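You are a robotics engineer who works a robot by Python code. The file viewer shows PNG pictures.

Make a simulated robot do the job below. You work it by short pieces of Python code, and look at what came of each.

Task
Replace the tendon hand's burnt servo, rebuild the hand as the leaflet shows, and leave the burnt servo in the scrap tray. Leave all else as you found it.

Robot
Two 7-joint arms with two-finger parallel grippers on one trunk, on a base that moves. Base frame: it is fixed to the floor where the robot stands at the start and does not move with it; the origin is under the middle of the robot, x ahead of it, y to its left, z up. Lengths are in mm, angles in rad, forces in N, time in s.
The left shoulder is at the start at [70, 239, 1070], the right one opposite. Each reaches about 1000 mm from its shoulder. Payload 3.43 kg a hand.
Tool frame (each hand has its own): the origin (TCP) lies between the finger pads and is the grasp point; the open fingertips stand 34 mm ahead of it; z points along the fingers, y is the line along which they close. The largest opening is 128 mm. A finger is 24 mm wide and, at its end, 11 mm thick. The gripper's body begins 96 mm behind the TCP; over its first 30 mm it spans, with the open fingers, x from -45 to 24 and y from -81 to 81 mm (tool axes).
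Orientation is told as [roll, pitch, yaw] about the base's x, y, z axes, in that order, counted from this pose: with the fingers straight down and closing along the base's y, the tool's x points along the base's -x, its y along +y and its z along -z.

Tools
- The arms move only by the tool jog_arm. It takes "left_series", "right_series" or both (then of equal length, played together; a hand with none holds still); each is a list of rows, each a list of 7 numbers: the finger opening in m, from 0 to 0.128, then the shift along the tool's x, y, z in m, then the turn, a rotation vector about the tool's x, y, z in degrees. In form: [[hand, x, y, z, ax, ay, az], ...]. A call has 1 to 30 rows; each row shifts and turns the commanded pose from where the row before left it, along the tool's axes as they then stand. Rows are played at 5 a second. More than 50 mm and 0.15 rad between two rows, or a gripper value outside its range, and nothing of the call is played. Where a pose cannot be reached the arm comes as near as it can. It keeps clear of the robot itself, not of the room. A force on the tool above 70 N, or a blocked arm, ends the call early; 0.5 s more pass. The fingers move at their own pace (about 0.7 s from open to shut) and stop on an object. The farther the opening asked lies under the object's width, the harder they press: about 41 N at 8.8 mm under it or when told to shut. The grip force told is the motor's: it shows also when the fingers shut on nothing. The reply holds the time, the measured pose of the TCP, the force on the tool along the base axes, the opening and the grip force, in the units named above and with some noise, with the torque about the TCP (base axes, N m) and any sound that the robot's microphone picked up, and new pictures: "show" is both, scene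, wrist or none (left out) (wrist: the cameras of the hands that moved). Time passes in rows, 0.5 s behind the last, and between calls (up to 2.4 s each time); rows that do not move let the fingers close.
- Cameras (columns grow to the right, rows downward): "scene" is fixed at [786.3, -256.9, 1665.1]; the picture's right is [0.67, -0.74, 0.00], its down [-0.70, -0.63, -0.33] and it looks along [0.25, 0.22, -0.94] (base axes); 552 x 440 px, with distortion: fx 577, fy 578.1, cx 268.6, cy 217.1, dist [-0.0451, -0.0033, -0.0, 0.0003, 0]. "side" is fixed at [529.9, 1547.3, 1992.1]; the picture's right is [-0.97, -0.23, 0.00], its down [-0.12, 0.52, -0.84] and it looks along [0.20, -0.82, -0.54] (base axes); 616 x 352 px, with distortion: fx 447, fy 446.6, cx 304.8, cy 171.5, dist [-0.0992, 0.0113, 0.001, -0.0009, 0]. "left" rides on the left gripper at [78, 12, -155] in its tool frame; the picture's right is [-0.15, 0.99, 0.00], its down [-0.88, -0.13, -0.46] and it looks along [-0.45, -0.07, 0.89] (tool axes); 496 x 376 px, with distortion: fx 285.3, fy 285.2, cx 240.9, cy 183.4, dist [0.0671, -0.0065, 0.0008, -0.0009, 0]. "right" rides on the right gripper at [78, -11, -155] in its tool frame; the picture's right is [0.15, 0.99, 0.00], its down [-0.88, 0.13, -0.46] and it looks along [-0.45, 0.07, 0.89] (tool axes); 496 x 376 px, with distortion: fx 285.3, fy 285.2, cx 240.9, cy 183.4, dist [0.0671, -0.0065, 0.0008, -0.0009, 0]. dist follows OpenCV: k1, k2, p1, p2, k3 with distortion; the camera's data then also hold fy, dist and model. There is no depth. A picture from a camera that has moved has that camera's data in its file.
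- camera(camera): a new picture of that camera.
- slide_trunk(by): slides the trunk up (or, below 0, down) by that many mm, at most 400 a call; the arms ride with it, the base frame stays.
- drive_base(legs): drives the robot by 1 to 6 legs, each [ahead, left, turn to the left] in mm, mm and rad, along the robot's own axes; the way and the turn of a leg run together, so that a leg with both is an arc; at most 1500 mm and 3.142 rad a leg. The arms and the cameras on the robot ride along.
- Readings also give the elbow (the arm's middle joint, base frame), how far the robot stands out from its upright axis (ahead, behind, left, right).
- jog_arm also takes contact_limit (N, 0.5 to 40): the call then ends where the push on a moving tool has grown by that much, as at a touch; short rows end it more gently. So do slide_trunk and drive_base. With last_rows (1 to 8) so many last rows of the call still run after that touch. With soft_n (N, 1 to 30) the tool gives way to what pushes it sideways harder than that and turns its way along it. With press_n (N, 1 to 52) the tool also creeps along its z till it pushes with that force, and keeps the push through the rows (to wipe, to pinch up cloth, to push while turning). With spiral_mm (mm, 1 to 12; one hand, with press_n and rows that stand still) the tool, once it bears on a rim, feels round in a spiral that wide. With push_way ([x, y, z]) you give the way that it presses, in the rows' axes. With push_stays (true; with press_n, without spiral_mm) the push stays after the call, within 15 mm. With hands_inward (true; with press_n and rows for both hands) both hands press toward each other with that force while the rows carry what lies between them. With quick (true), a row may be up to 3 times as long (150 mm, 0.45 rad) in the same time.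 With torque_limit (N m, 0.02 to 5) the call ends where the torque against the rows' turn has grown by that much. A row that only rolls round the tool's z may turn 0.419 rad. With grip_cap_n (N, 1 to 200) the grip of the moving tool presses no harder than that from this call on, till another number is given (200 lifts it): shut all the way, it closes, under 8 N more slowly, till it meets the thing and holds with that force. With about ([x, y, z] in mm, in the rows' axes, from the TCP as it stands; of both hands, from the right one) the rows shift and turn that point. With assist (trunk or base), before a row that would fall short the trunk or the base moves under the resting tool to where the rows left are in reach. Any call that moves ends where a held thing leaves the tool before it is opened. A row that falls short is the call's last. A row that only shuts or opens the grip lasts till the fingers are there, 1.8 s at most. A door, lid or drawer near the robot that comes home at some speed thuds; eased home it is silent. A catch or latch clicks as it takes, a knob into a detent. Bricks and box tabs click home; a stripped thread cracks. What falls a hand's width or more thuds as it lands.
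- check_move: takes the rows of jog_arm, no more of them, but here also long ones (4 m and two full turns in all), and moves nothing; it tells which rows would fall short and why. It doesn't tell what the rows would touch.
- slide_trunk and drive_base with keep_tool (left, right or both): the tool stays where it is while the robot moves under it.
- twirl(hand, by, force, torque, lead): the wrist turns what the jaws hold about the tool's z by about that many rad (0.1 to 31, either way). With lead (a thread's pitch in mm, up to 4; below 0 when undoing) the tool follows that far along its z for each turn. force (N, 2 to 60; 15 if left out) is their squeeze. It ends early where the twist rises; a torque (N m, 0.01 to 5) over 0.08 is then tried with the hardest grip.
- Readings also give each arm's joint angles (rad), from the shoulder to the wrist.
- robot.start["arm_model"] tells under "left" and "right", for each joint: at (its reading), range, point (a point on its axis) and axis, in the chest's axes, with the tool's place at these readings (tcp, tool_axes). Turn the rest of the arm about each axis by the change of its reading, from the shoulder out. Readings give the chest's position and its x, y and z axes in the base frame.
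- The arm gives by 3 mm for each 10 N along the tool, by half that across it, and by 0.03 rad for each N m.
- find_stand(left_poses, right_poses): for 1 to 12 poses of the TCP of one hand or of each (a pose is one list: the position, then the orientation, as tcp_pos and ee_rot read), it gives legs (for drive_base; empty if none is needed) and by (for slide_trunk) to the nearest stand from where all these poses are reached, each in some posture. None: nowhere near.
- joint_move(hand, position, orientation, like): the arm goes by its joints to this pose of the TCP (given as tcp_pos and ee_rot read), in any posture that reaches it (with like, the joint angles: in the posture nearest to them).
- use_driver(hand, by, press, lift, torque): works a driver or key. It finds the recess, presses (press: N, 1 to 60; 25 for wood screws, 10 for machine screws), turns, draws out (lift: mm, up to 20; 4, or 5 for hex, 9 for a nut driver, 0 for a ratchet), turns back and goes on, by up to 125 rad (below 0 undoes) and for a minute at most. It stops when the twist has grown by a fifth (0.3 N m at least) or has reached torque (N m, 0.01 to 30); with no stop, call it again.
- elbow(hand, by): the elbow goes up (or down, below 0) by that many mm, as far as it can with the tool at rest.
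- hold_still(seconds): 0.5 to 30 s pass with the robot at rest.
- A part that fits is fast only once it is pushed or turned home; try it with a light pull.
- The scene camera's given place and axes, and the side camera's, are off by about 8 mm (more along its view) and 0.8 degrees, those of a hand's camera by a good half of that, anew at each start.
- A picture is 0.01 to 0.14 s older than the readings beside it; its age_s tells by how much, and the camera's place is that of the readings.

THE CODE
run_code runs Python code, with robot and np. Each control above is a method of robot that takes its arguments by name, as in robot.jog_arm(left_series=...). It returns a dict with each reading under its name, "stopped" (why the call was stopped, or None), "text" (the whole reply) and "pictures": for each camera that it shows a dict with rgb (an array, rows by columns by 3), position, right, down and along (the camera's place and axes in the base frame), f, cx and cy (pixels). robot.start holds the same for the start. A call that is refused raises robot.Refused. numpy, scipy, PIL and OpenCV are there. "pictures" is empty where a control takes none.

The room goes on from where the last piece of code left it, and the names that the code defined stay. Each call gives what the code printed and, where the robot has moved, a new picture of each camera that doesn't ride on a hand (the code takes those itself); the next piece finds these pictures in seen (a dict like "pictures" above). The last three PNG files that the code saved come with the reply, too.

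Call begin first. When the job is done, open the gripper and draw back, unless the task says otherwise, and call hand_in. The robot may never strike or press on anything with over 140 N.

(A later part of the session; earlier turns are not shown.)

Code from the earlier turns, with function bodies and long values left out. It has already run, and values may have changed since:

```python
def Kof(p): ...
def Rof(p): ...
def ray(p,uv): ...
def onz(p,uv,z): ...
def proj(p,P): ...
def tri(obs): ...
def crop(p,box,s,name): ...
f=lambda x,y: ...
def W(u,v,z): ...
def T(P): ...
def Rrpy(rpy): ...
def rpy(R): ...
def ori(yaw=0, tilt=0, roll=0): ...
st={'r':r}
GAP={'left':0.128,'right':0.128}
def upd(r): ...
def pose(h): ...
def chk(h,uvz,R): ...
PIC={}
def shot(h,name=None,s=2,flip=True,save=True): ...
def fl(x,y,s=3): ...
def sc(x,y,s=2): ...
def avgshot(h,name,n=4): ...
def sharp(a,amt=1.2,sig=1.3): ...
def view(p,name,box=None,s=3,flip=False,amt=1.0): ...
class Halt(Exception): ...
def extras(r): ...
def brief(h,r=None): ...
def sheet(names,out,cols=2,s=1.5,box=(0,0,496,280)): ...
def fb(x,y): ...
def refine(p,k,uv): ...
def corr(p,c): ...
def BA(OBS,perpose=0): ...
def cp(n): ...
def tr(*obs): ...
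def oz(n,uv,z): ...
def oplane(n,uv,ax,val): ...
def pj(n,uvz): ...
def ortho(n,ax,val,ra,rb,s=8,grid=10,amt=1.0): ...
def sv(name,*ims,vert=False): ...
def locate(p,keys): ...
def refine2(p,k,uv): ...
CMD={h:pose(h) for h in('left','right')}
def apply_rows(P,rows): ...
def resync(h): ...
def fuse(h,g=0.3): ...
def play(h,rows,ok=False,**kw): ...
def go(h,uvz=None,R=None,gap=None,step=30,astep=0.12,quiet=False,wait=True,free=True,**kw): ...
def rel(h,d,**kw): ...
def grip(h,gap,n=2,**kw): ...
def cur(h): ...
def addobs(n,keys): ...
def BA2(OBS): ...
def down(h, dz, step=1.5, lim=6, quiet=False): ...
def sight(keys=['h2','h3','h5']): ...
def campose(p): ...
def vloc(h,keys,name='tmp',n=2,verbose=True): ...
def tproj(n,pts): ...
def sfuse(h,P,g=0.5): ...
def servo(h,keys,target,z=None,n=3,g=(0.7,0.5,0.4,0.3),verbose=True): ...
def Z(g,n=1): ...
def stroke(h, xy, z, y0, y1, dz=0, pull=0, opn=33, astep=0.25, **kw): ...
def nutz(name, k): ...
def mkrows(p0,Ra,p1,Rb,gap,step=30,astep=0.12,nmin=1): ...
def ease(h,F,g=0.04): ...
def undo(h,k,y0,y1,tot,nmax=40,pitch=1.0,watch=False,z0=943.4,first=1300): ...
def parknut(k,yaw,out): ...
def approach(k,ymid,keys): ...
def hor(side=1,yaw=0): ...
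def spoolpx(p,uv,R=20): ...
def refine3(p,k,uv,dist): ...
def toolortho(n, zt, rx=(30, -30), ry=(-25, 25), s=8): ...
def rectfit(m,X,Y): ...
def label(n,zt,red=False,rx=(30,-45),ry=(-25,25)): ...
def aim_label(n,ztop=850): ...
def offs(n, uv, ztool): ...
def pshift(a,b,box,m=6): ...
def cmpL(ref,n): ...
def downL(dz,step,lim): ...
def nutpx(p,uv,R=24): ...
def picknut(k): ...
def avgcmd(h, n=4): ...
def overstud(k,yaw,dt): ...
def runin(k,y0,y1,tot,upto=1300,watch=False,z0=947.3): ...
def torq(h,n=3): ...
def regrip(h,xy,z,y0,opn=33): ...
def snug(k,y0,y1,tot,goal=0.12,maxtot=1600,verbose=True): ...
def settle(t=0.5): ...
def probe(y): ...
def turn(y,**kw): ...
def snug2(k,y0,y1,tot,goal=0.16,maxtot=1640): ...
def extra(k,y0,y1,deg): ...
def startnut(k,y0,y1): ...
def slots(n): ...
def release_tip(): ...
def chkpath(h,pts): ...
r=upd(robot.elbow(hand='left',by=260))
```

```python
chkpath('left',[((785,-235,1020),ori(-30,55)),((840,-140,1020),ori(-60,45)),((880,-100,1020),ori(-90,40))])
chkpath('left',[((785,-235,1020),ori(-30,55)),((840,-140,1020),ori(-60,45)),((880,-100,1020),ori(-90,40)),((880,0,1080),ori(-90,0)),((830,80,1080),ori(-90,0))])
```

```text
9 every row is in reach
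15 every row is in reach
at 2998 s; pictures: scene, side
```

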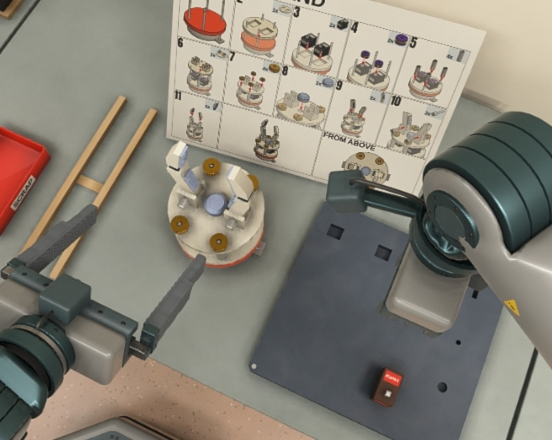

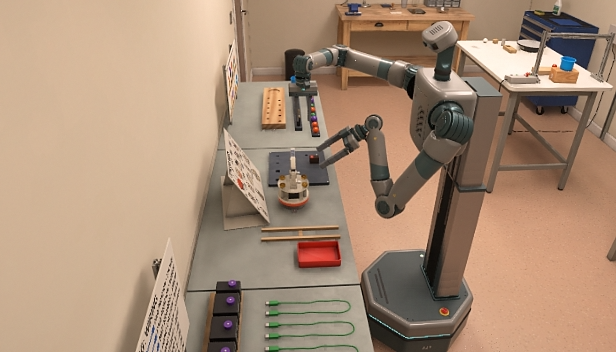

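```python
print(cur('left'), cur('right'))
path=[((785,-235,1020),ori(-30,55,0)),((840,-140,1020),ori(-60,45,0)),((880,-100,1020),ori(-90,40,0)),((880,0,1080),ori(-90,0,0)),((830,80,1080),ori(-90,0,0))]
print(chkpath('left',path))
```

```text
[ 772.41 -284.84 1062.4 ] [ 849.77 -560.19 1120.33]
15 every row is in reach
None
at 2998 s; pictures: scene, side
```

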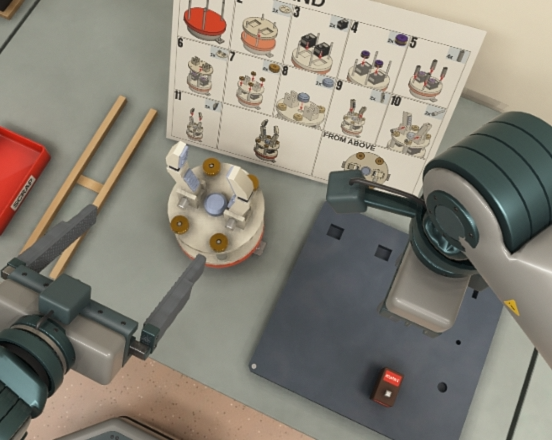

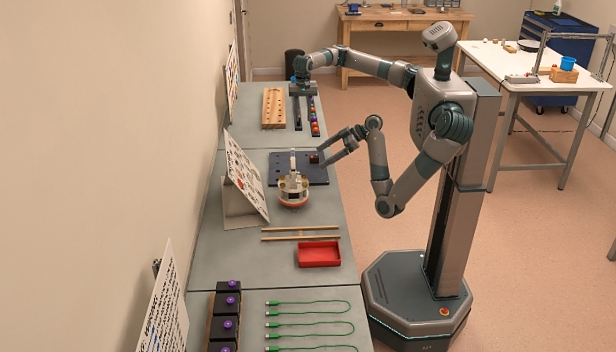

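```python
for p,R in path:
    go('left',p,R)
    print(cur('left'))
avgshot('left','tray')
view(PIC['tray'],'o1',scale=2)
sv('o2',ortho('tray',2,800,(200,-120),(940,680),3,grid=20))
```

```text
l t 2999.8 uvz [ 783.77 -235.61 1018.5 ] rpy [ -0.29 -55.   -29.74] F [-0.02 -0.41 -0.03] M [-0.02 -0.01  0.  ] gap 127.8 gf 0.1 j7 0.227
[ 784.59 -235.2  1019.53]
l t 3001.9 uvz [ 839.77 -140.46 1019.8 ] rpy [ -0.34 -44.75 -59.59] F [-0.15 -0.03 -0.11] M [-0.02  0.02 -0.01] gap 127.8 gf 0.0 j7 -0.225
[ 839.9  -140.15 1019.97]
l t 3004.0 uvz [ 879.08  -98.65 1020.2 ] rpy [  0.   -40.11 -90.01] F [ 0.04 -0.23  0.07] M [-0.01  0.01  0.02] gap 127.8 gf 0.1 j7 -0.836
[ 879.72  -99.63 1020.05]
l t 3007.0 uvz [ 882.06   -0.4  1078.5 ] rpy [ -0.34  -0.34 -89.95] F [ 0.18 -0.16  0.07] M [-0.01 -0.04  0.  ] gap 127.8 gf 0.1 j7 -0.663
[ 880.64   -0.1  1079.56]
l t 3009.3 uvz [ 829.92   79.85 1080.1 ] rpy [  0.11  -0.17 -89.95] F [-0.35 -0.38 -0.1 ] M [-0.   -0.01  0.01] gap 127.8 gf 0.0 j7 -0.73
[ 830.     79.95 1080.03]
Traceback (most recent call last):
  File "code101", line 5, in <module>
    view(PIC['tray'],'o1',scale=2)
    ~~~~^^^^^^^^^^^^^^^^^^^^^^^^^^
TypeError: view() got an unexpected keyword argument 'scale'
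at 3009 s; pictures: scene, side
```

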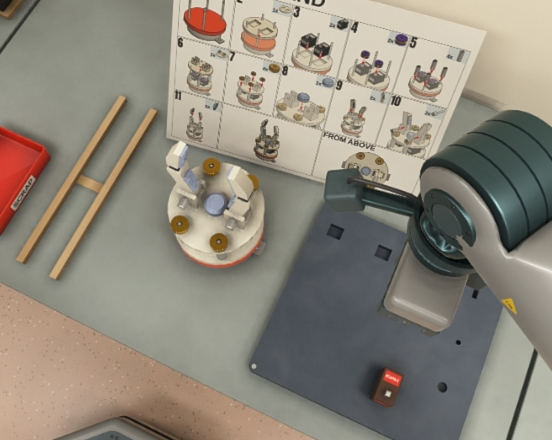

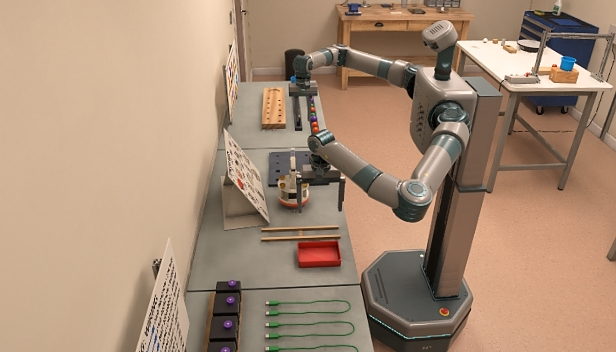

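```python
import inspect
view(PIC['tray'],'o1',(0,0,496,376),2)
sv('o2',ortho('tray',2,800,(200,-120),(940,680),3,grid=20))
```

```text
at 3009 s; pictures: o1.png, o2.png
```

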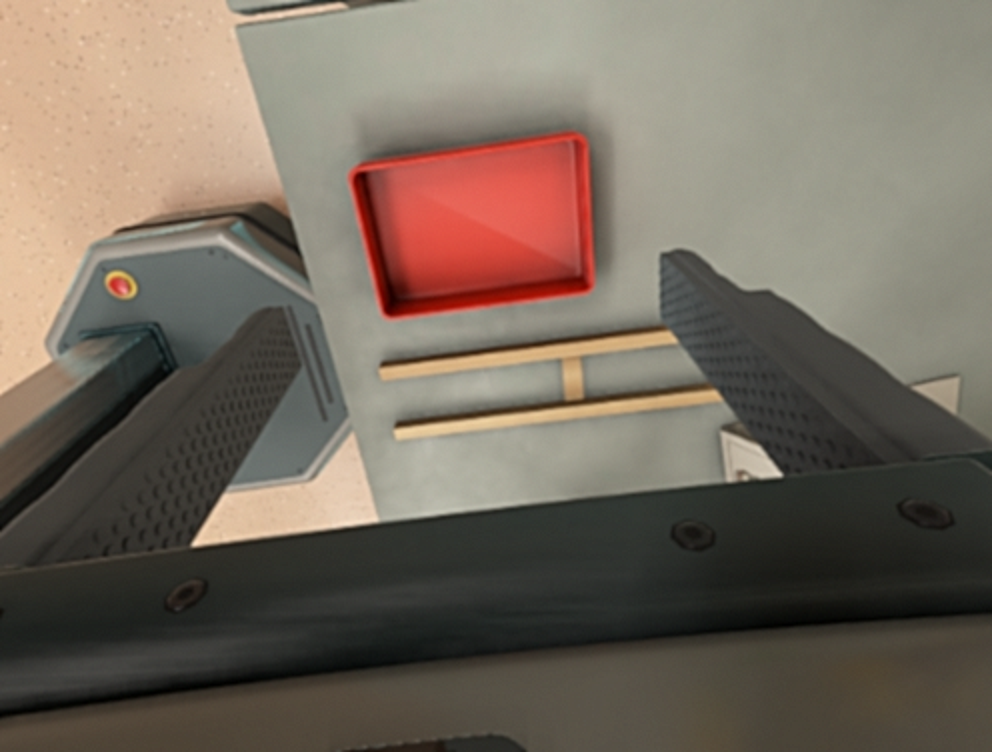

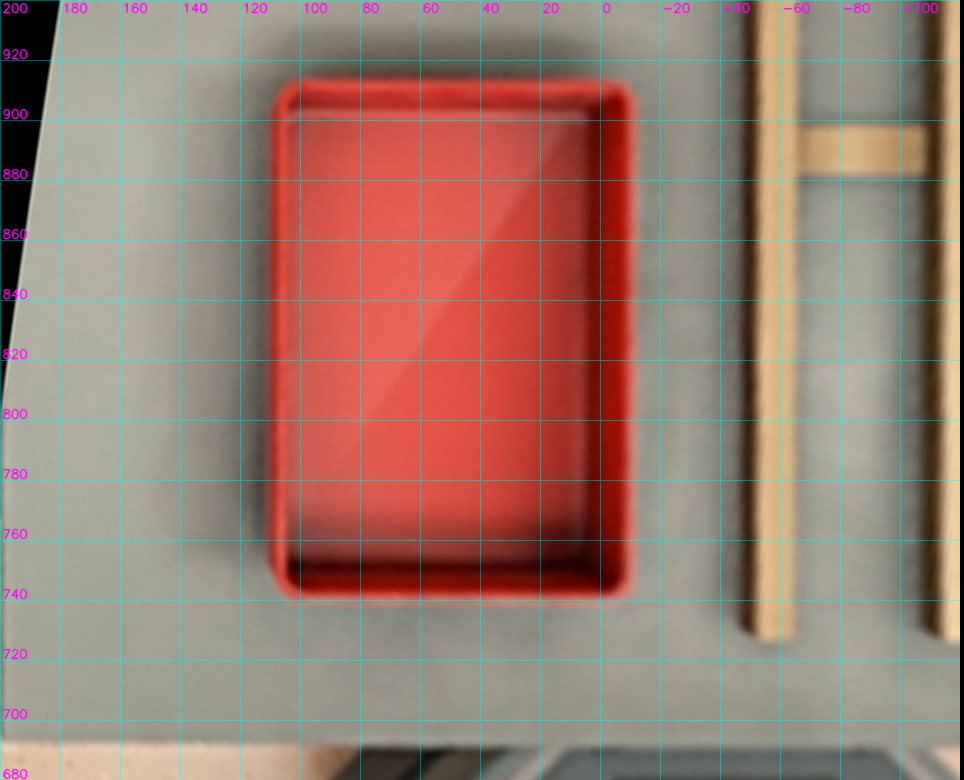

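```python
print('left'); 
chkpath('left',[((830,150,1130),ori(-90,0,0)),((760,330,1150),ori(-90,0,0))])
chkpath('left',[((830,150,1130),ori(-90,0,0)),((700,300,1180),ori(-60,0,0))])
print('right')
chkpath('right',[((790,-627.5,1100),ori(-45,0,0)),((790,-627.5,1000),ori(0,0,0)),((790,-627.5,864),ori(0,0,0)),((790,-627.5,1170),ori(0,0,0))])
r=robot.hold_still(seconds=0.5)
print(r['text'])
```

```text
left
6 every row is in reach
6 every row is in reach
right
17 every row is in reach
t: 3009.8
left_tcp_pos: [769.9, 320.0, 1080.1]
left_ee_rot: [0.002, -0.003, -1.272]
left_contact_force: [-0.4, 0.4, 1.3]
left_mean force: [0.41, 0.1, 0.25]
left_wrist_torque: [-0.04, -0.01, 0.02]
left_finger_gap: 127.8
left_finger_force: 0.0
left_joint angles: [1.3, 1.023, -1.127, 1.904, 1.501, -1.81, -0.73]
left_elbow: [466.8, 459.2, 1237.4]
right_tcp_pos: [977.0, -285.2, 1121.7]
right_ee_rot: [0.0, -0.002, -1.277]
right_contact_force: [0.5, -0.8, -0.5]
right_mean force: [-0.17, -0.21, 0.15]
right_wrist_torque: [-0.03, 0.02, 0.01]
right_finger_gap: 42.3
right_finger_force: 0.1
right_joint angles: [1.616, 0.853, -1.45, 1.876, -1.499, 1.709, -0.538]
right_elbow: [860.1, -602.7, 1311.5]
trunk travel left (down, up): [-770.0, 170.0]
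robot x, y, heading: [339.4, -197.2, 0.307]
stands out: [646.0, 299.0, 673.0, 616.0]
chest position: [346.1, -193.0, 1292.4]
chest axes: [[0.9555, 0.295, -0.004], [-0.295, 0.9555, -0.0003], [0.0037, 0.0015, 1.0]]
at 3010 s; pictures: scene, side
```

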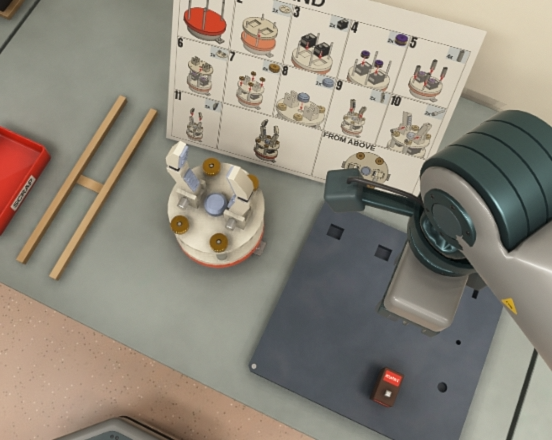

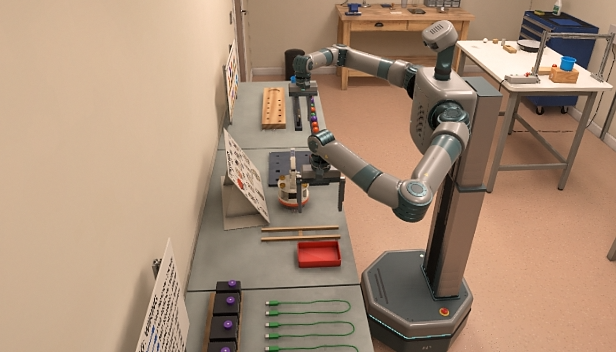

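```python
go('left',(830,150,1130),ori(-90,0,0))
go('left',(700,300,1180),ori(-60,0,0))
go('right',(790,-627.5,1100),ori(-45,0,0),gap=46)
go('right',(790,-627.5,940),ori(-0.3,0,0))
avgshot('right','bs')
view(PIC['bs'],'o1',(0,0,496,376),2)
sv('o2',ortho('bs',2,858,(-580,-680),(850,740),7,grid=10))
chkpath('right',[((790,-627.5,864),ori(0,0,0)),((790,-627.5,1170),ori(0,0,0)),((770,-300,1170),ori(0,0,0)),((828,58,1170),ori(0,0,0)),((828,58,850),ori(0,0,0))])
```

```text
l t 3012.4 uvz [ 830.73  148.54 1129.6 ] rpy [  0.11  -0.17 -89.95] F [-0.35  0.11  0.12] M [0.   0.01 0.02] gap 127.8 gf 0.0 j7 -0.901
l t 3014.8 uvz [ 699.13  301.83 1180.7 ] rpy [ -0.34   0.11 -60.28] F [-0.05 -0.04 -0.01] M [ 0.03 -0.01  0.02] gap 127.8 gf 0.0 j7 -0.7
r t 3017.8 uvz [ 790.49 -626.51 1101.9 ] rpy [ -0.11  -0.4  -45.03] F [ 0.04 -0.22 -0.12] M [-0.01  0.01  0.02] gap 46.3 gf 0.0 j7 -1.372
r t 3020.5 uvz [ 792.43 -628.36  939.9 ] rpy [ 0.06 -0.06 -0.11] F [-0.01  0.24  0.43] M [0.03 0.03 0.04] gap 46.3 gf 0.1 j7 -2.178
27 right hand would fall short: row 20, 21, 22, 23, 24, 25, 26, 27 (row 20: joint 2 at its end (1 is at the shoulder); short by 10.0 mm and 0.0 rad; no clear posture reaches the last pose from here; it does with the base 71.0 mm ahead and 71.0 to the left; it does with the tool turned by [0.506, 0.157, 0.0] rad about the base axes; with assist the robot looks for a place from which the rows are in reach)
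at 3021 s; pictures: scene, side, o1.png, o2.png
```

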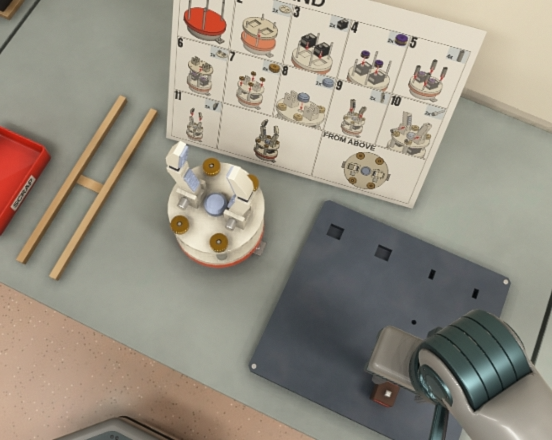

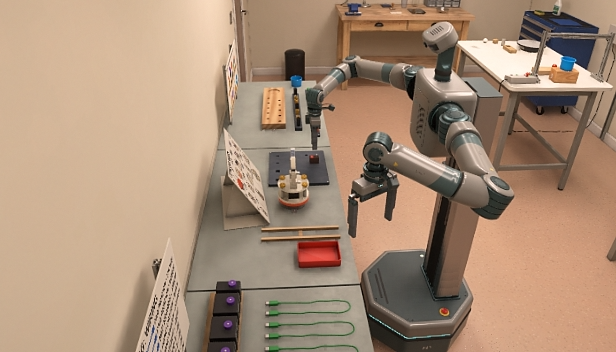

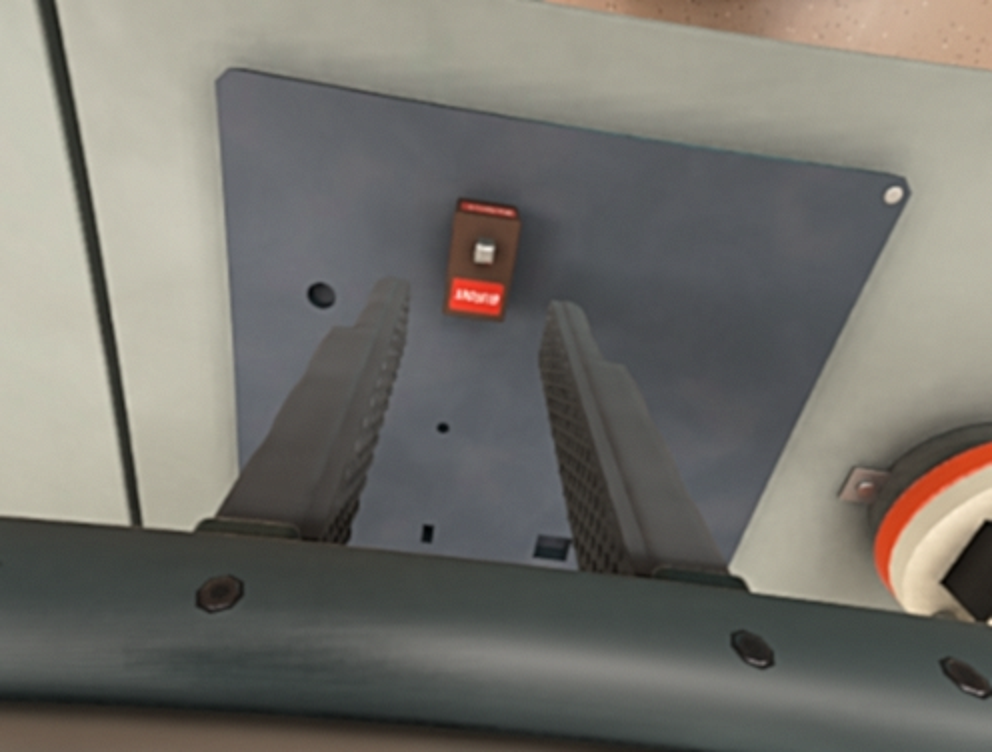

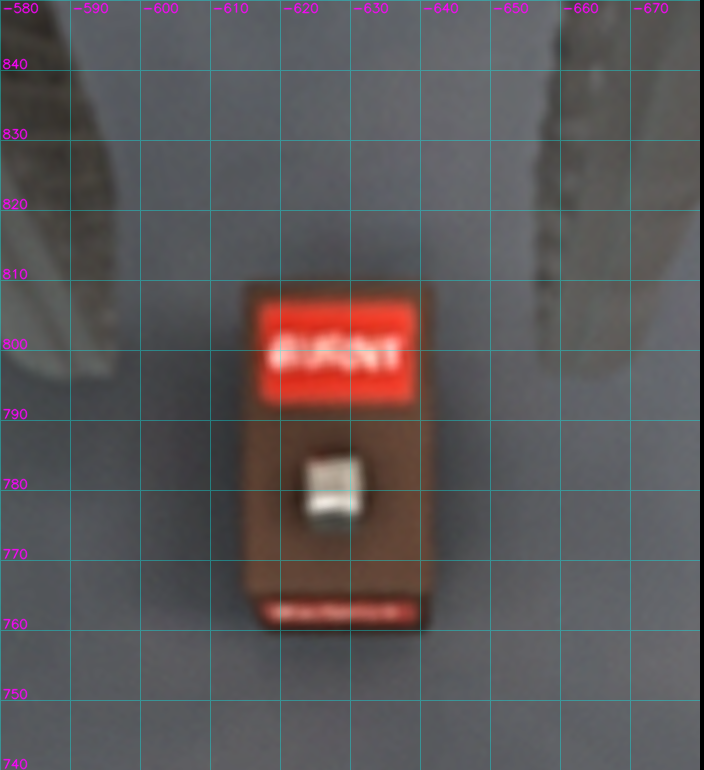

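```python
go('right',(790,-628,895),ori(-0.3,0,0))
avgshot('right','bs2')
sv('o1',ortho('bs2',2,850.2,(-580,-680),(850,740),6,grid=10))
go('right',(790,-628,864),ori(-0.3,0,0),step=5,contact_limit=5)
grip('right',0,n=4,grip_cap_n=30)
avgshot('right','bs3')
print(label('bs3',13.8,red=True))
view(PIC['bs3'],'o2',(100,60,400,300),3)
```

```text
r t 3022.2 uvz [ 790.1  -628.48  897.3 ] rpy [ 0.06 -0.06 -0.11] F [ 0.39 -0.    0.36] M [-0.01 -0.02 -0.02] gap 46.3 gf 0.1 j7 -2.18
r t 3024.6 uvz [ 788.76 -626.71  864.  ] rpy [ 0.06 -0.06 -0.11] F [-0.35  0.09  0.14] M [0.   0.   0.01] gap 46.3 gf 0.1 j7 -2.178
r t 3027.2 uvz [ 789.64 -627.92  863.6 ] rpy [-0.06  0.17 -0.4 ] F [0.04 0.12 0.02] M [-0.01  0.    0.  ] gap 0.0 gf 6.4 j7 -2.175
Traceback (most recent call last):
  File "code105", line 7, in <module>
    print(label('bs3',13.8,red=True))
          ~~~~~^^^^^^^^^^^^^^^^^^^^^
  File "code62", line 23, in label
    m=lab==cand[int(np.argmin([np.hypot(X[lab==i].mean()+12,Y[lab==i].mean()) for i in cand]))]
                    ~~~~~~~~~^^^^^^^^^^^^^^^^^^^^^^^^^^^^^^^^^^^^^^^^^^^^^^^^^^^^^^^^^^^^^^^^
ValueError: attempt to get argmin of an empty sequence
at 3027 s; pictures: scene, side, o1.png
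```

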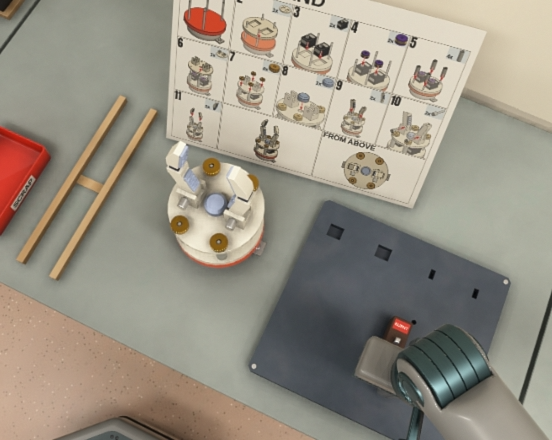

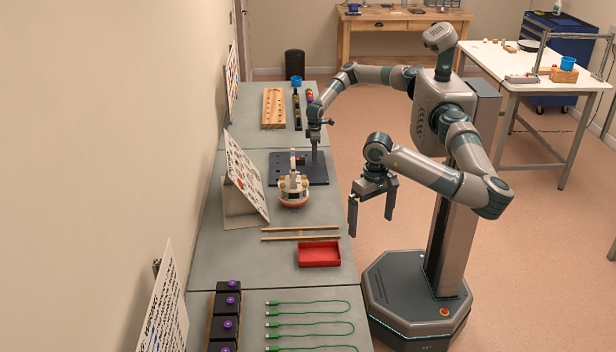

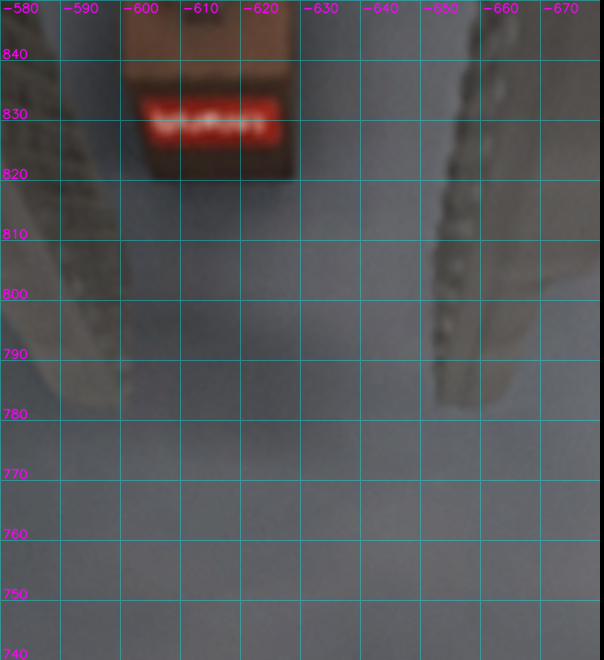

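```python
go('right',(790,-628,940),ori(-0.3,0,0))
grip('right',50,n=3)
go('right',(850,-615,945),ori(-0.3,0,0))
avgshot('right','bs4')
view(PIC['bs4'],'o1',(0,0,496,376),2)
sv('o2',ortho('bs4',2,850.2,(-565,-665),(915,805),7,grid=10))
```

```text
r t 3028.9 uvz [ 788.94 -627.81  937.  ] rpy [-0.06  0.17 -0.4 ] F [-0.13  0.07  0.21] M [-0.    0.02  0.04] gap 0.0 gf 6.7 j7 -2.166
r t 3030.5 uvz [ 788.97 -627.71  936.8 ] rpy [ 0.11 -0.06 -0.4 ] F [-0.17 -0.04 -0.2 ] M [-0.02  0.02  0.01] gap 50.0 gf 0.0 j7 -2.164
r t 3032.1 uvz [ 848.74 -613.96  946.1 ] rpy [ 0.11 -0.06 -0.4 ] F [-0.13 -0.   -0.35] M [ 0.01 -0.02 -0.01] gap 50.0 gf 0.1 j7 -2.241
at 3032 s; pictures: scene, side, o1.png, o2.png
```

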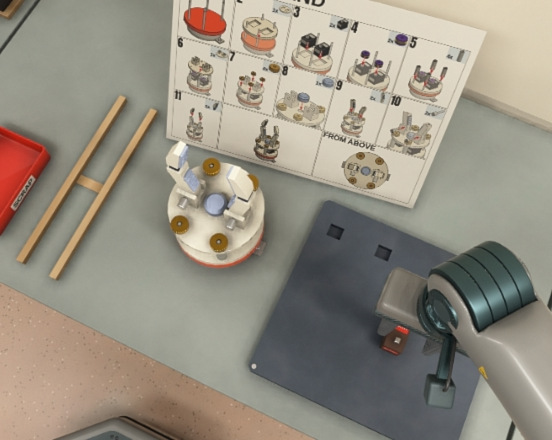

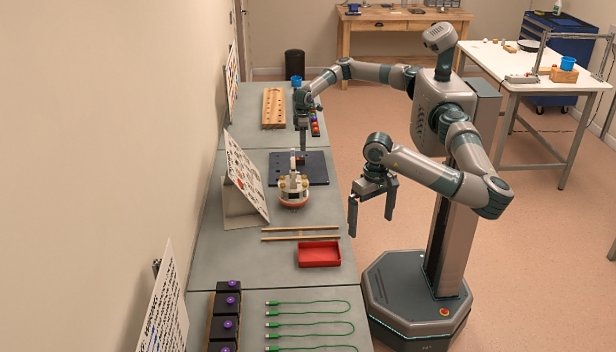

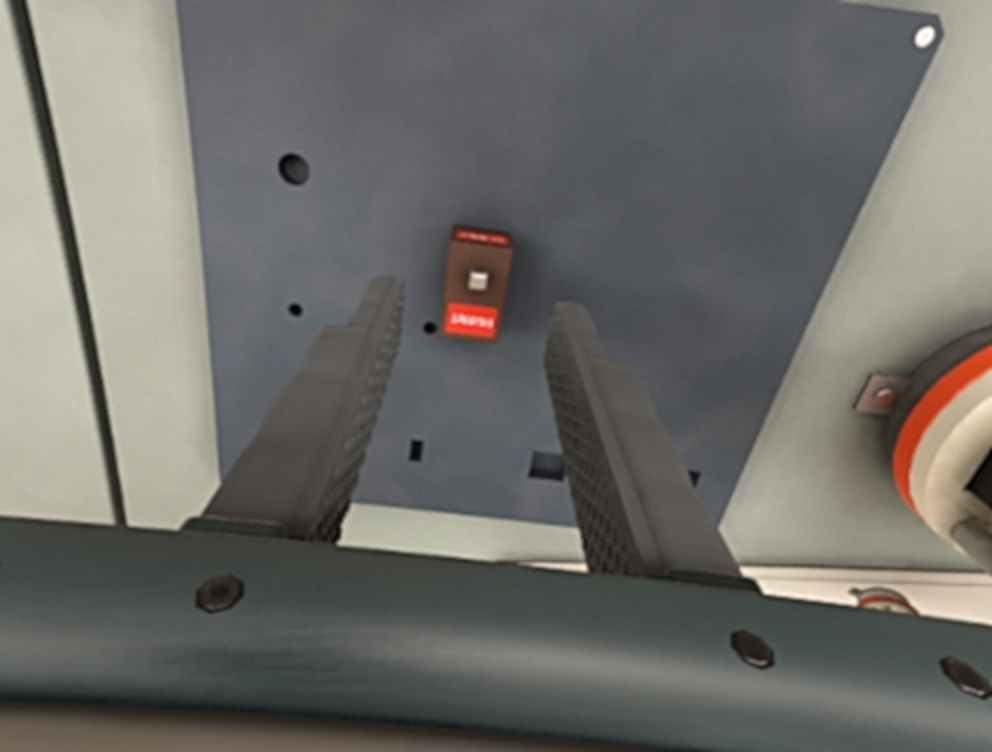

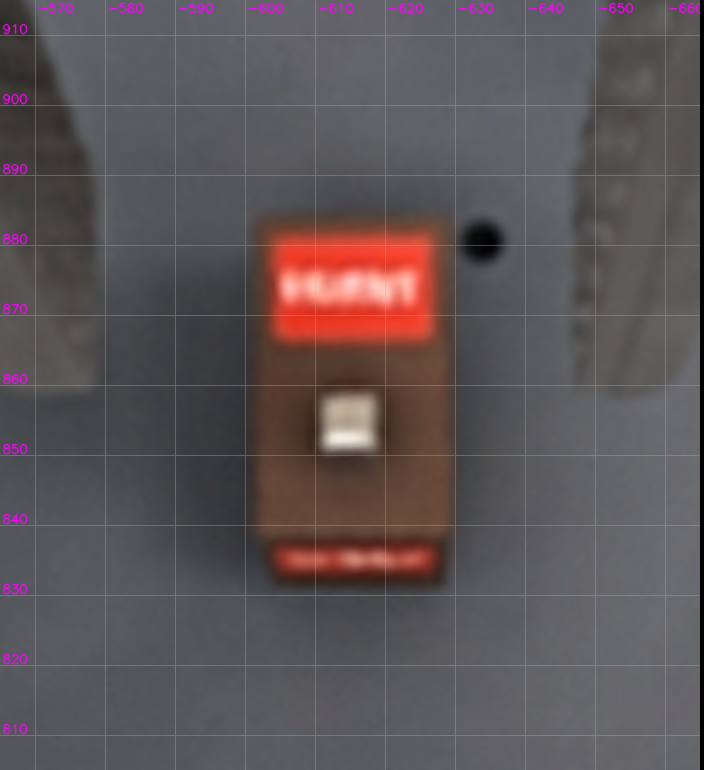

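```python
go('right',(861,-615.5,895),ori(-0.3,0,0))
avgshot('right','bs5')
L=label('bs5',cur('right')[2]-850.2,red=True); print(L)
sv('o1',ortho('bs5',2,850.2,(-565,-665),(915,805),5,grid=10))
```

```text
r t 3033.9 uvz [ 860.55 -615.39  895.5 ] rpy [ 0.11 -0.06 -0.4 ] F [ 0.08 -0.22  0.05] M [-0.02 -0.   -0.02] gap 50.0 gf 0.1 j7 -2.274
[-14.7    1.3   -0.69  15.06  22.7 ]
at 3034 s; pictures: scene, side, o1.png
```

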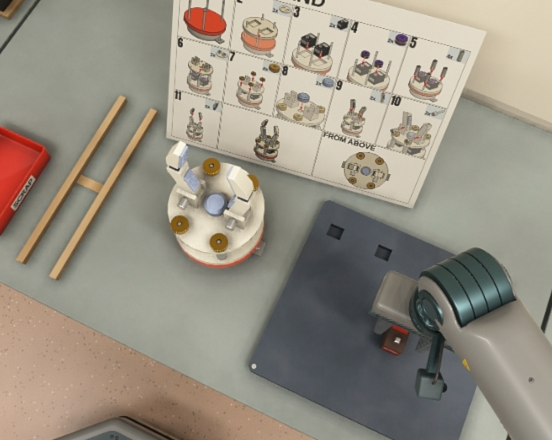

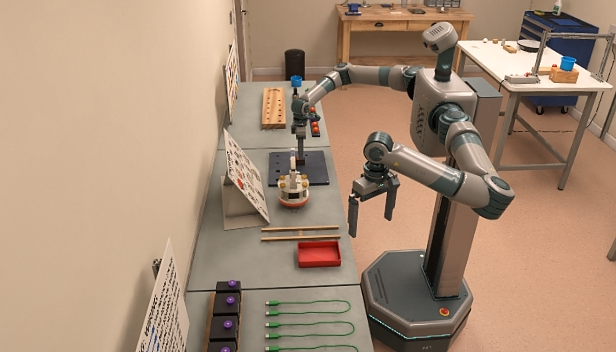

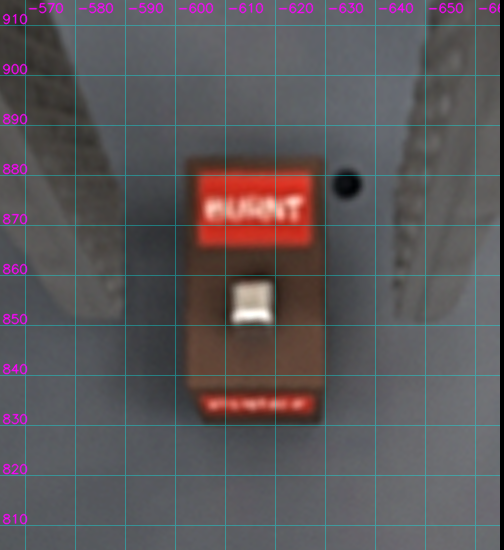

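```python
go('right',(861,-615.5,864),ori(-0.3,0,0),step=5,contact_limit=5)
avgshot('right','bs6')
L=label('bs6',13.8,red=True); print(L)
assert abs(L[0]+13)<4 and abs(L[1])<4
grip('right',0,n=4,grip_cap_n=30)
avgshot('right','bs7')
print(label('bs7',13.8,red=True))
go('right',(861,-615.5,920),ori(-0.3,0,0),step=10)
avgshot('right','bs8')
print(label('bs8',13.8,red=True))
view(PIC['bs8'],'o2',(100,60,400,300),3)
```

```text
r t 3036.5 uvz [ 860.23 -615.39  863.8 ] rpy [ 0.11 -0.06 -0.4 ] F [ 0.05 -0.24 -0.07] M [0.   0.   0.01] gap 50.0 gf 0.0 j7 -2.286
[-13.89   1.82  -0.4   14.72  22.58]
r t 3038.5 uvz [ 861.12 -615.56  862.7 ] rpy [-0.11  0.17 -0.4 ] F [-0.27 -0.31 -0.04] M [ 0.01 -0.02  0.  ] gap 27.7 gf 24.6 j7 -2.286
[-14.36  -0.72  -0.13  13.49  20.63]
r t 3040.7 uvz [ 863.65 -618.22  921.7 ] rpy [-0.11  0.17 -0.4 ] F [-0.25 -0.03 -0.88] M [ 0.02 -0.02 -0.01] gap 27.7 gf 24.1 j7 -2.279
[-14.34  -1.    -0.65  13.57  20.36]
at 3041 s; pictures: scene, side, o2.png
```

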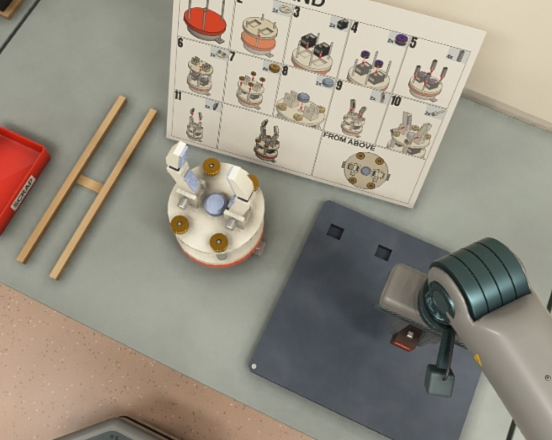

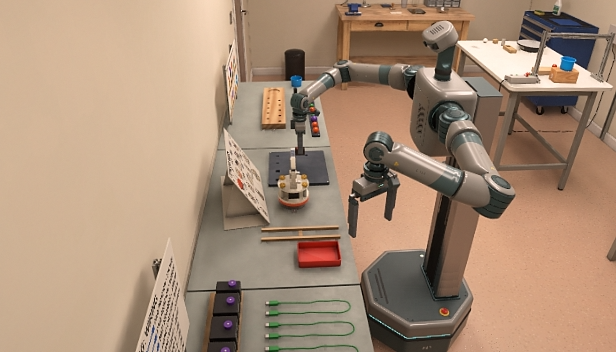

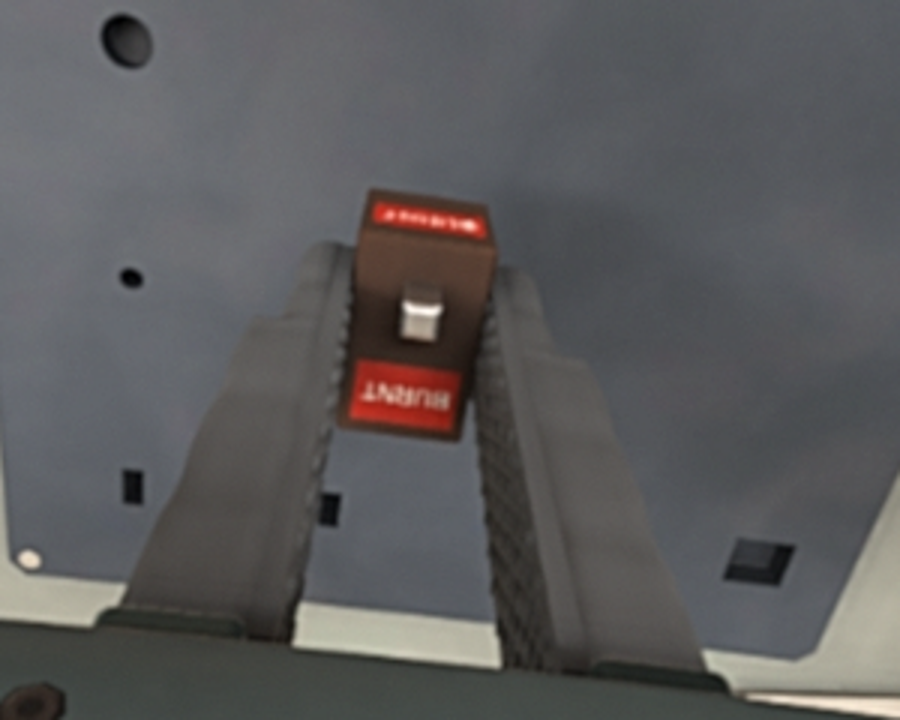

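```python
go('right',(861,-615.5,1050),ori(-0.3,0,0))
go('right',(770,-560,1180),ori(-0.3,0,0))
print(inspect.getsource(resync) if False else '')
r=robot.drive_base(legs=[[0,300,0]])
print(r['text'])
```

```text
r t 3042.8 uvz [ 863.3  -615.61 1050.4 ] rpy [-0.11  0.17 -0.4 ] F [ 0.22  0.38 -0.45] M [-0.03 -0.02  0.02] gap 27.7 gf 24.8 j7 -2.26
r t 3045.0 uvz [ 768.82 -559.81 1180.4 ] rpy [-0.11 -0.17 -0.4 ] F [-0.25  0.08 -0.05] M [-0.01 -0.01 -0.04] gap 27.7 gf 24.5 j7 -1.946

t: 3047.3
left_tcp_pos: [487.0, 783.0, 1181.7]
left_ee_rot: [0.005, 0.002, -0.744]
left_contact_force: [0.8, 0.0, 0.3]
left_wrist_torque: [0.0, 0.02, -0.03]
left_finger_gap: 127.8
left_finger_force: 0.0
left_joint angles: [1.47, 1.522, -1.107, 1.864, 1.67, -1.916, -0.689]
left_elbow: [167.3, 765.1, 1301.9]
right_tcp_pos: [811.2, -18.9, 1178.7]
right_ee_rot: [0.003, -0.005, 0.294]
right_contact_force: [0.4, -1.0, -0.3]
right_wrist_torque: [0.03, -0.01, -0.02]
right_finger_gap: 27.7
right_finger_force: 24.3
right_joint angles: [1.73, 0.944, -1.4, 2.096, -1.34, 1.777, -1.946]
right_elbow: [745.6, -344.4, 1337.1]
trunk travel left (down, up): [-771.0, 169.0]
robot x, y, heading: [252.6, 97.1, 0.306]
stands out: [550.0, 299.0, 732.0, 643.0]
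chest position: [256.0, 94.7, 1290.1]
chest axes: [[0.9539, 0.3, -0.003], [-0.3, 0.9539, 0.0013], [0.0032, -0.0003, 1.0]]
at 3047 s; pictures: scene, side
```

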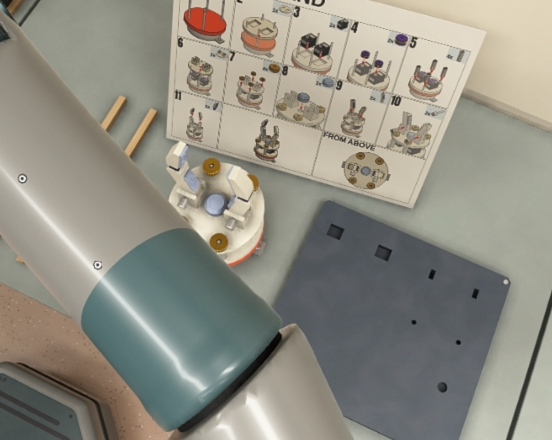

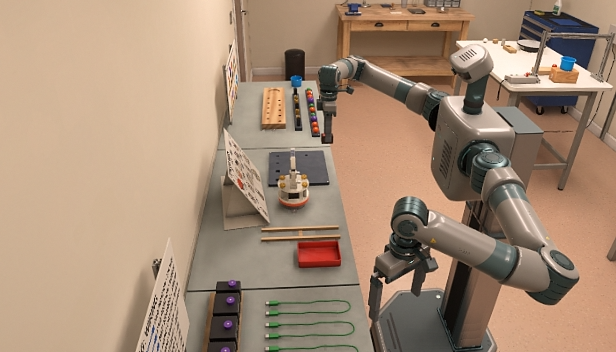

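```python
resync('right'); resync('left')
print(cur('right'),cur('left'))
chkpath('right',[((800,-100,1180),ori(0,0,0)),((828,58,1150),ori(0,0,0)),((828,58,848),ori(0,0,0))])
```

```text
[ 768.82 -559.81 1180.4 ] [ 700.71  302.18 1177.4 ]
17 right hand would fall short: row 10, 11, 12, 13, 14, 15, 16, 17 (row 10: joint 2 at its end (1 is at the shoulder); short by 9.0 mm and 0.0 rad; no clear posture reaches the last pose from here; it does with the base 71.0 mm ahead and 71.0 to the left; it does with the tool turned by [0.471, -0.244, 0.0] rad about the base axes; with assist the robot looks for a place from which the rows are in reach)
at 3047 s; pictures: scene, side
```

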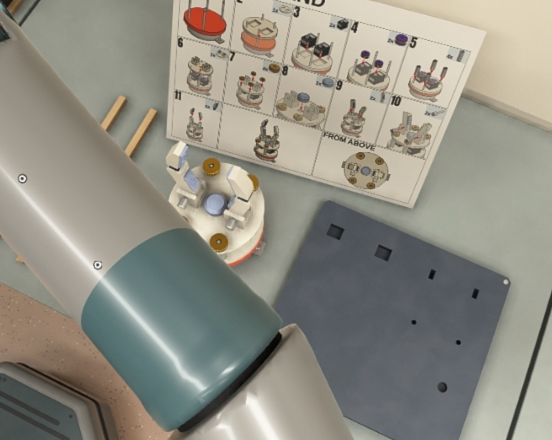

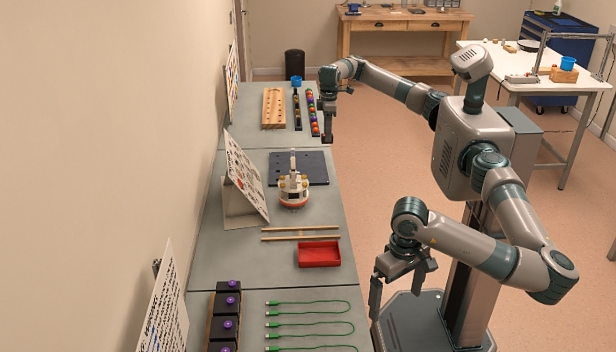

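```python
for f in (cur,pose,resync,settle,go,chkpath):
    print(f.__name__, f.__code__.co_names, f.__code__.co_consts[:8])
settle()
resync('right'); resync('left')
print(cur('right'),cur('left'), T(np.array(r['right_tcp_pos'])))
```

```text
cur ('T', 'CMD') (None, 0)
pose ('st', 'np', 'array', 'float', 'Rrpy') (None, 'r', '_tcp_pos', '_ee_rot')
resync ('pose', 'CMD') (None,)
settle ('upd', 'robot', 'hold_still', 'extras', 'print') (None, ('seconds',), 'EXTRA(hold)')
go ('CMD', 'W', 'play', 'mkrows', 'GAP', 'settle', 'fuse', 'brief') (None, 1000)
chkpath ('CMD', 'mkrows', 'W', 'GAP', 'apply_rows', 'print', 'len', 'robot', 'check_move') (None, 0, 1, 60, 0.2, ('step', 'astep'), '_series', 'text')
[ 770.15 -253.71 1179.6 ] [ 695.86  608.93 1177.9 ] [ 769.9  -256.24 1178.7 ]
at 3048 s; pictures: scene, side
```

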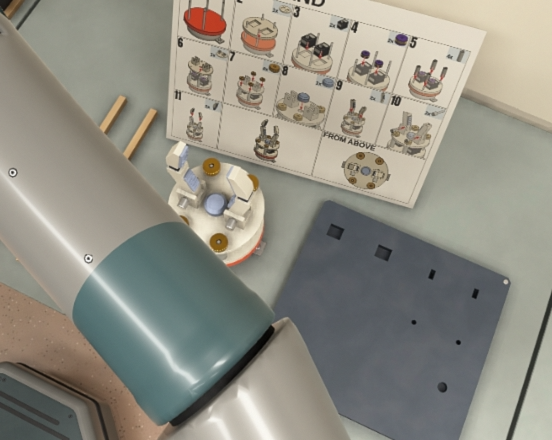

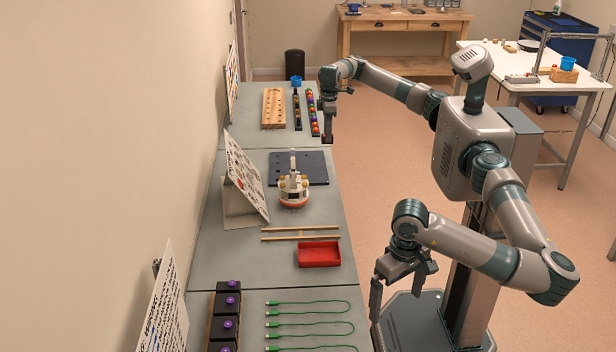

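```python
import io,contextlib
b=io.StringIO()
with contextlib.redirect_stdout(b):
    chkpath('right',[((800,-100,1180),ori(0,0,0)),((828,58,1150),ori(0,0,0)),((828,58,848),ori(0,0,0))])
print(b.getvalue())
if 'every row is in reach' in b.getvalue():
    go('right',(800,-100,1180),ori(0,0,0))
    go('right',(828,58,1150),ori(0,0,0))
    print(T(np.array(st['r']['right_elbow'])))
    go('right',(828,58,1000),ori(0,0,0))
    print(T(np.array(st['r']['right_elbow'])))
    avgshot('right','tr2')
    view(PIC['tr2'],'o1',(0,0,496,376),2)
    sv('o2',ortho('tr2',2,832,(150,-40),(940,720),3,grid=20))
```

```text
12 every row is in reach

r t 3050.1 uvz [ 799.11 -101.19 1181.8 ] rpy [-0.11 -0.17 -0.11] F [ 0.01  0.06 -0.13] M [-0.01 -0.01 -0.01] gap 27.7 gf 24.1 j7 -1.719
r t 3052.4 uvz [ 828.42   61.69 1149.9 ] rpy [-0.11 -0.17 -0.11] F [ 0.26  0.2  -0.86] M [0.01 0.02 0.02] gap 27.7 gf 24.4 j7 -1.653
[ 760.21 -271.78 1346.5 ]
r t 3054.7 uvz [ 830.22   56.64 1000.3 ] rpy [ 0.23  0.17 -0.11] F [ 0.04 -0.11 -0.63] M [ 0.    0.   -0.02] gap 27.7 gf 24.9 j7 -1.655
[ 763.59 -279.83 1260.7 ]
at 3055 s; pictures: scene, side, o1.png, o2.png
```

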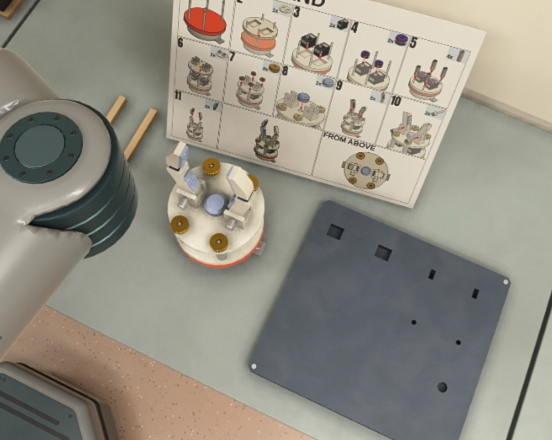

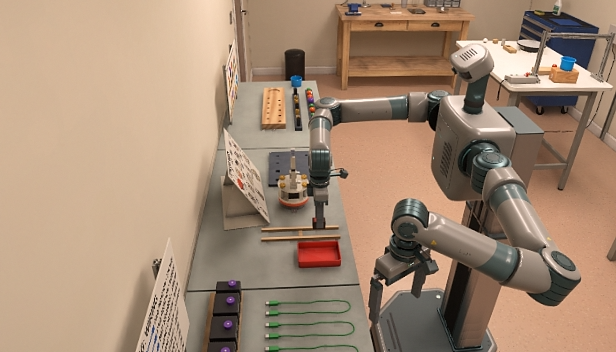

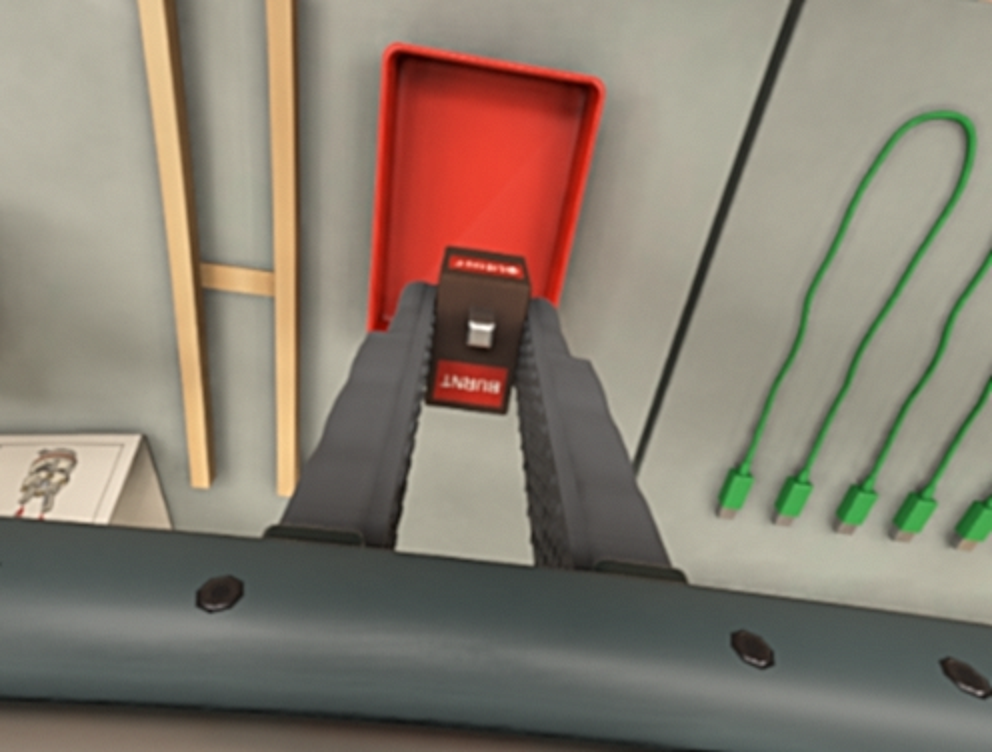

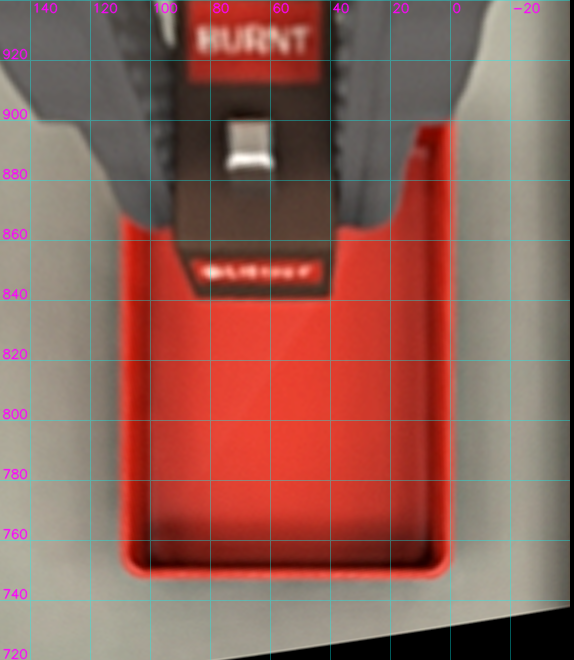

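```python
go('right',(828,55,910),ori(0,0,0))
print(T(np.array(st['r']['right_elbow'])))
avgshot('right','tr3')
sv('o1',ortho('tr3',2,832,(150,-40),(940,720),3,grid=20))
go('right',(828,55,866),ori(0,0,0),step=5,contact_limit=4)
print(T(np.array(st['r']['right_elbow'])))
res=down('right',22,step=1.5,lim=2.5)
print(res,cur('right'))
avgshot('right','tr4')
view(PIC['tr4'],'o2',(0,0,496,376),2)
```

```text
r t 3056.4 uvz [827.27  55.87 910.4 ] rpy [ 0.23  0.17 -0.11] F [ 0.01 -0.24 -0.58] M [ 0.04 -0.02  0.01] gap 27.7 gf 24.4 j7 -1.676
[ 755.19 -273.8  1203.6 ]
r t 3059.2 uvz [827.34  55.43 866.5 ] rpy [ 0.11  0.11 -0.11] F [-0.15  0.18 -0.68] M [-0.02 -0.   -0.01] gap 27.7 gf 23.9 j7 -1.698
[ 751.9  -268.18 1182.2 ]
r t 3060.5 uvz [827.05  55.52 865.2 ] rpy [ 0.11  0.11 -0.11] F [ 0.14  0.05 -0.49] M [ 0.01 -0.01 -0.03] gap 27.7 gf 24.4 j7 -1.696
r t 3061.6 uvz [828.01  55.22 862.2 ] rpy [ 0.11  0.11 -0.11] F [-0.1   0.16 -0.14] M [-0.02 -0.   -0.01] gap 27.7 gf 24.2 j7 -1.7
r t 3062.6 uvz [827.85  55.38 862.6 ] rpy [ 0.11  0.11 -0.11] F [ 0.21  0.17 -0.27] M [-0.03  0.01 -0.02] gap 27.7 gf 24.5 j7 -1.7
r t 3063.5 uvz [827.62  55.66 860.3 ] rpy [ 0.11  0.11 -0.11] F [-0.12 -0.46 -0.15] M [ 0.01 -0.    0.  ] gap 27.7 gf 24.6 j7 -1.702
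r t 3064.6 uvz [827.13  54.76 857.8 ] rpy [ 0.11  0.11 -0.11] F [-0.24 -0.34 -0.72] M [-0.01  0.   -0.03] gap 27.7 gf 24.6 j7 -1.702
r t 3065.3 uvz [827.13  54.76 857.8 ] rpy [ 0.11  0.11 -0.11] F [ 0.02  0.21 -0.75] M [ 0.01 -0.01  0.01] gap 27.7 gf 24.4 j7 -1.702
r t 3066.4 uvz [827.1  53.3 856.6] rpy [ 0.11  0.11 -0.11] F [-0.23  0.01 -0.26] M [ 0.02 -0.04  0.01] gap 27.7 gf 23.8 j7 -1.703
r t 3067.4 uvz [828.13  55.29 855.  ] rpy [ 0.11  0.11 -0.11] F [-0.43  0.08 -0.76] M [0. 0. 0.] gap 27.7 gf 24.6 j7 -1.705
r t 3068.4 uvz [827.49  55.91 853.  ] rpy [ 0.11  0.11 -0.11] F [ 0.35 -0.13 -0.37] M [ 0.01 -0.01  0.04] gap 27.7 gf 24.5 j7 -1.705
r t 3069.5 uvz [827.44  53.72 851.2 ] rpy [ 0.11  0.11 -0.11] F [-0.19 -0.39 -0.41] M [0.03 0.01 0.01] gap 27.7 gf 24.7 j7 -1.703
r t 3070.5 uvz [827.59  54.2  850.8 ] rpy [ 0.06  0.11 -0.11] F [-0.18 -0.86  2.54] M [-0.07 -0.01 -0.02] gap 27.7 gf 24.9 j7 -1.705
False [827.82  55.16 849.66]
at 3071 s; pictures: scene, side, o1.png, o2.png
```

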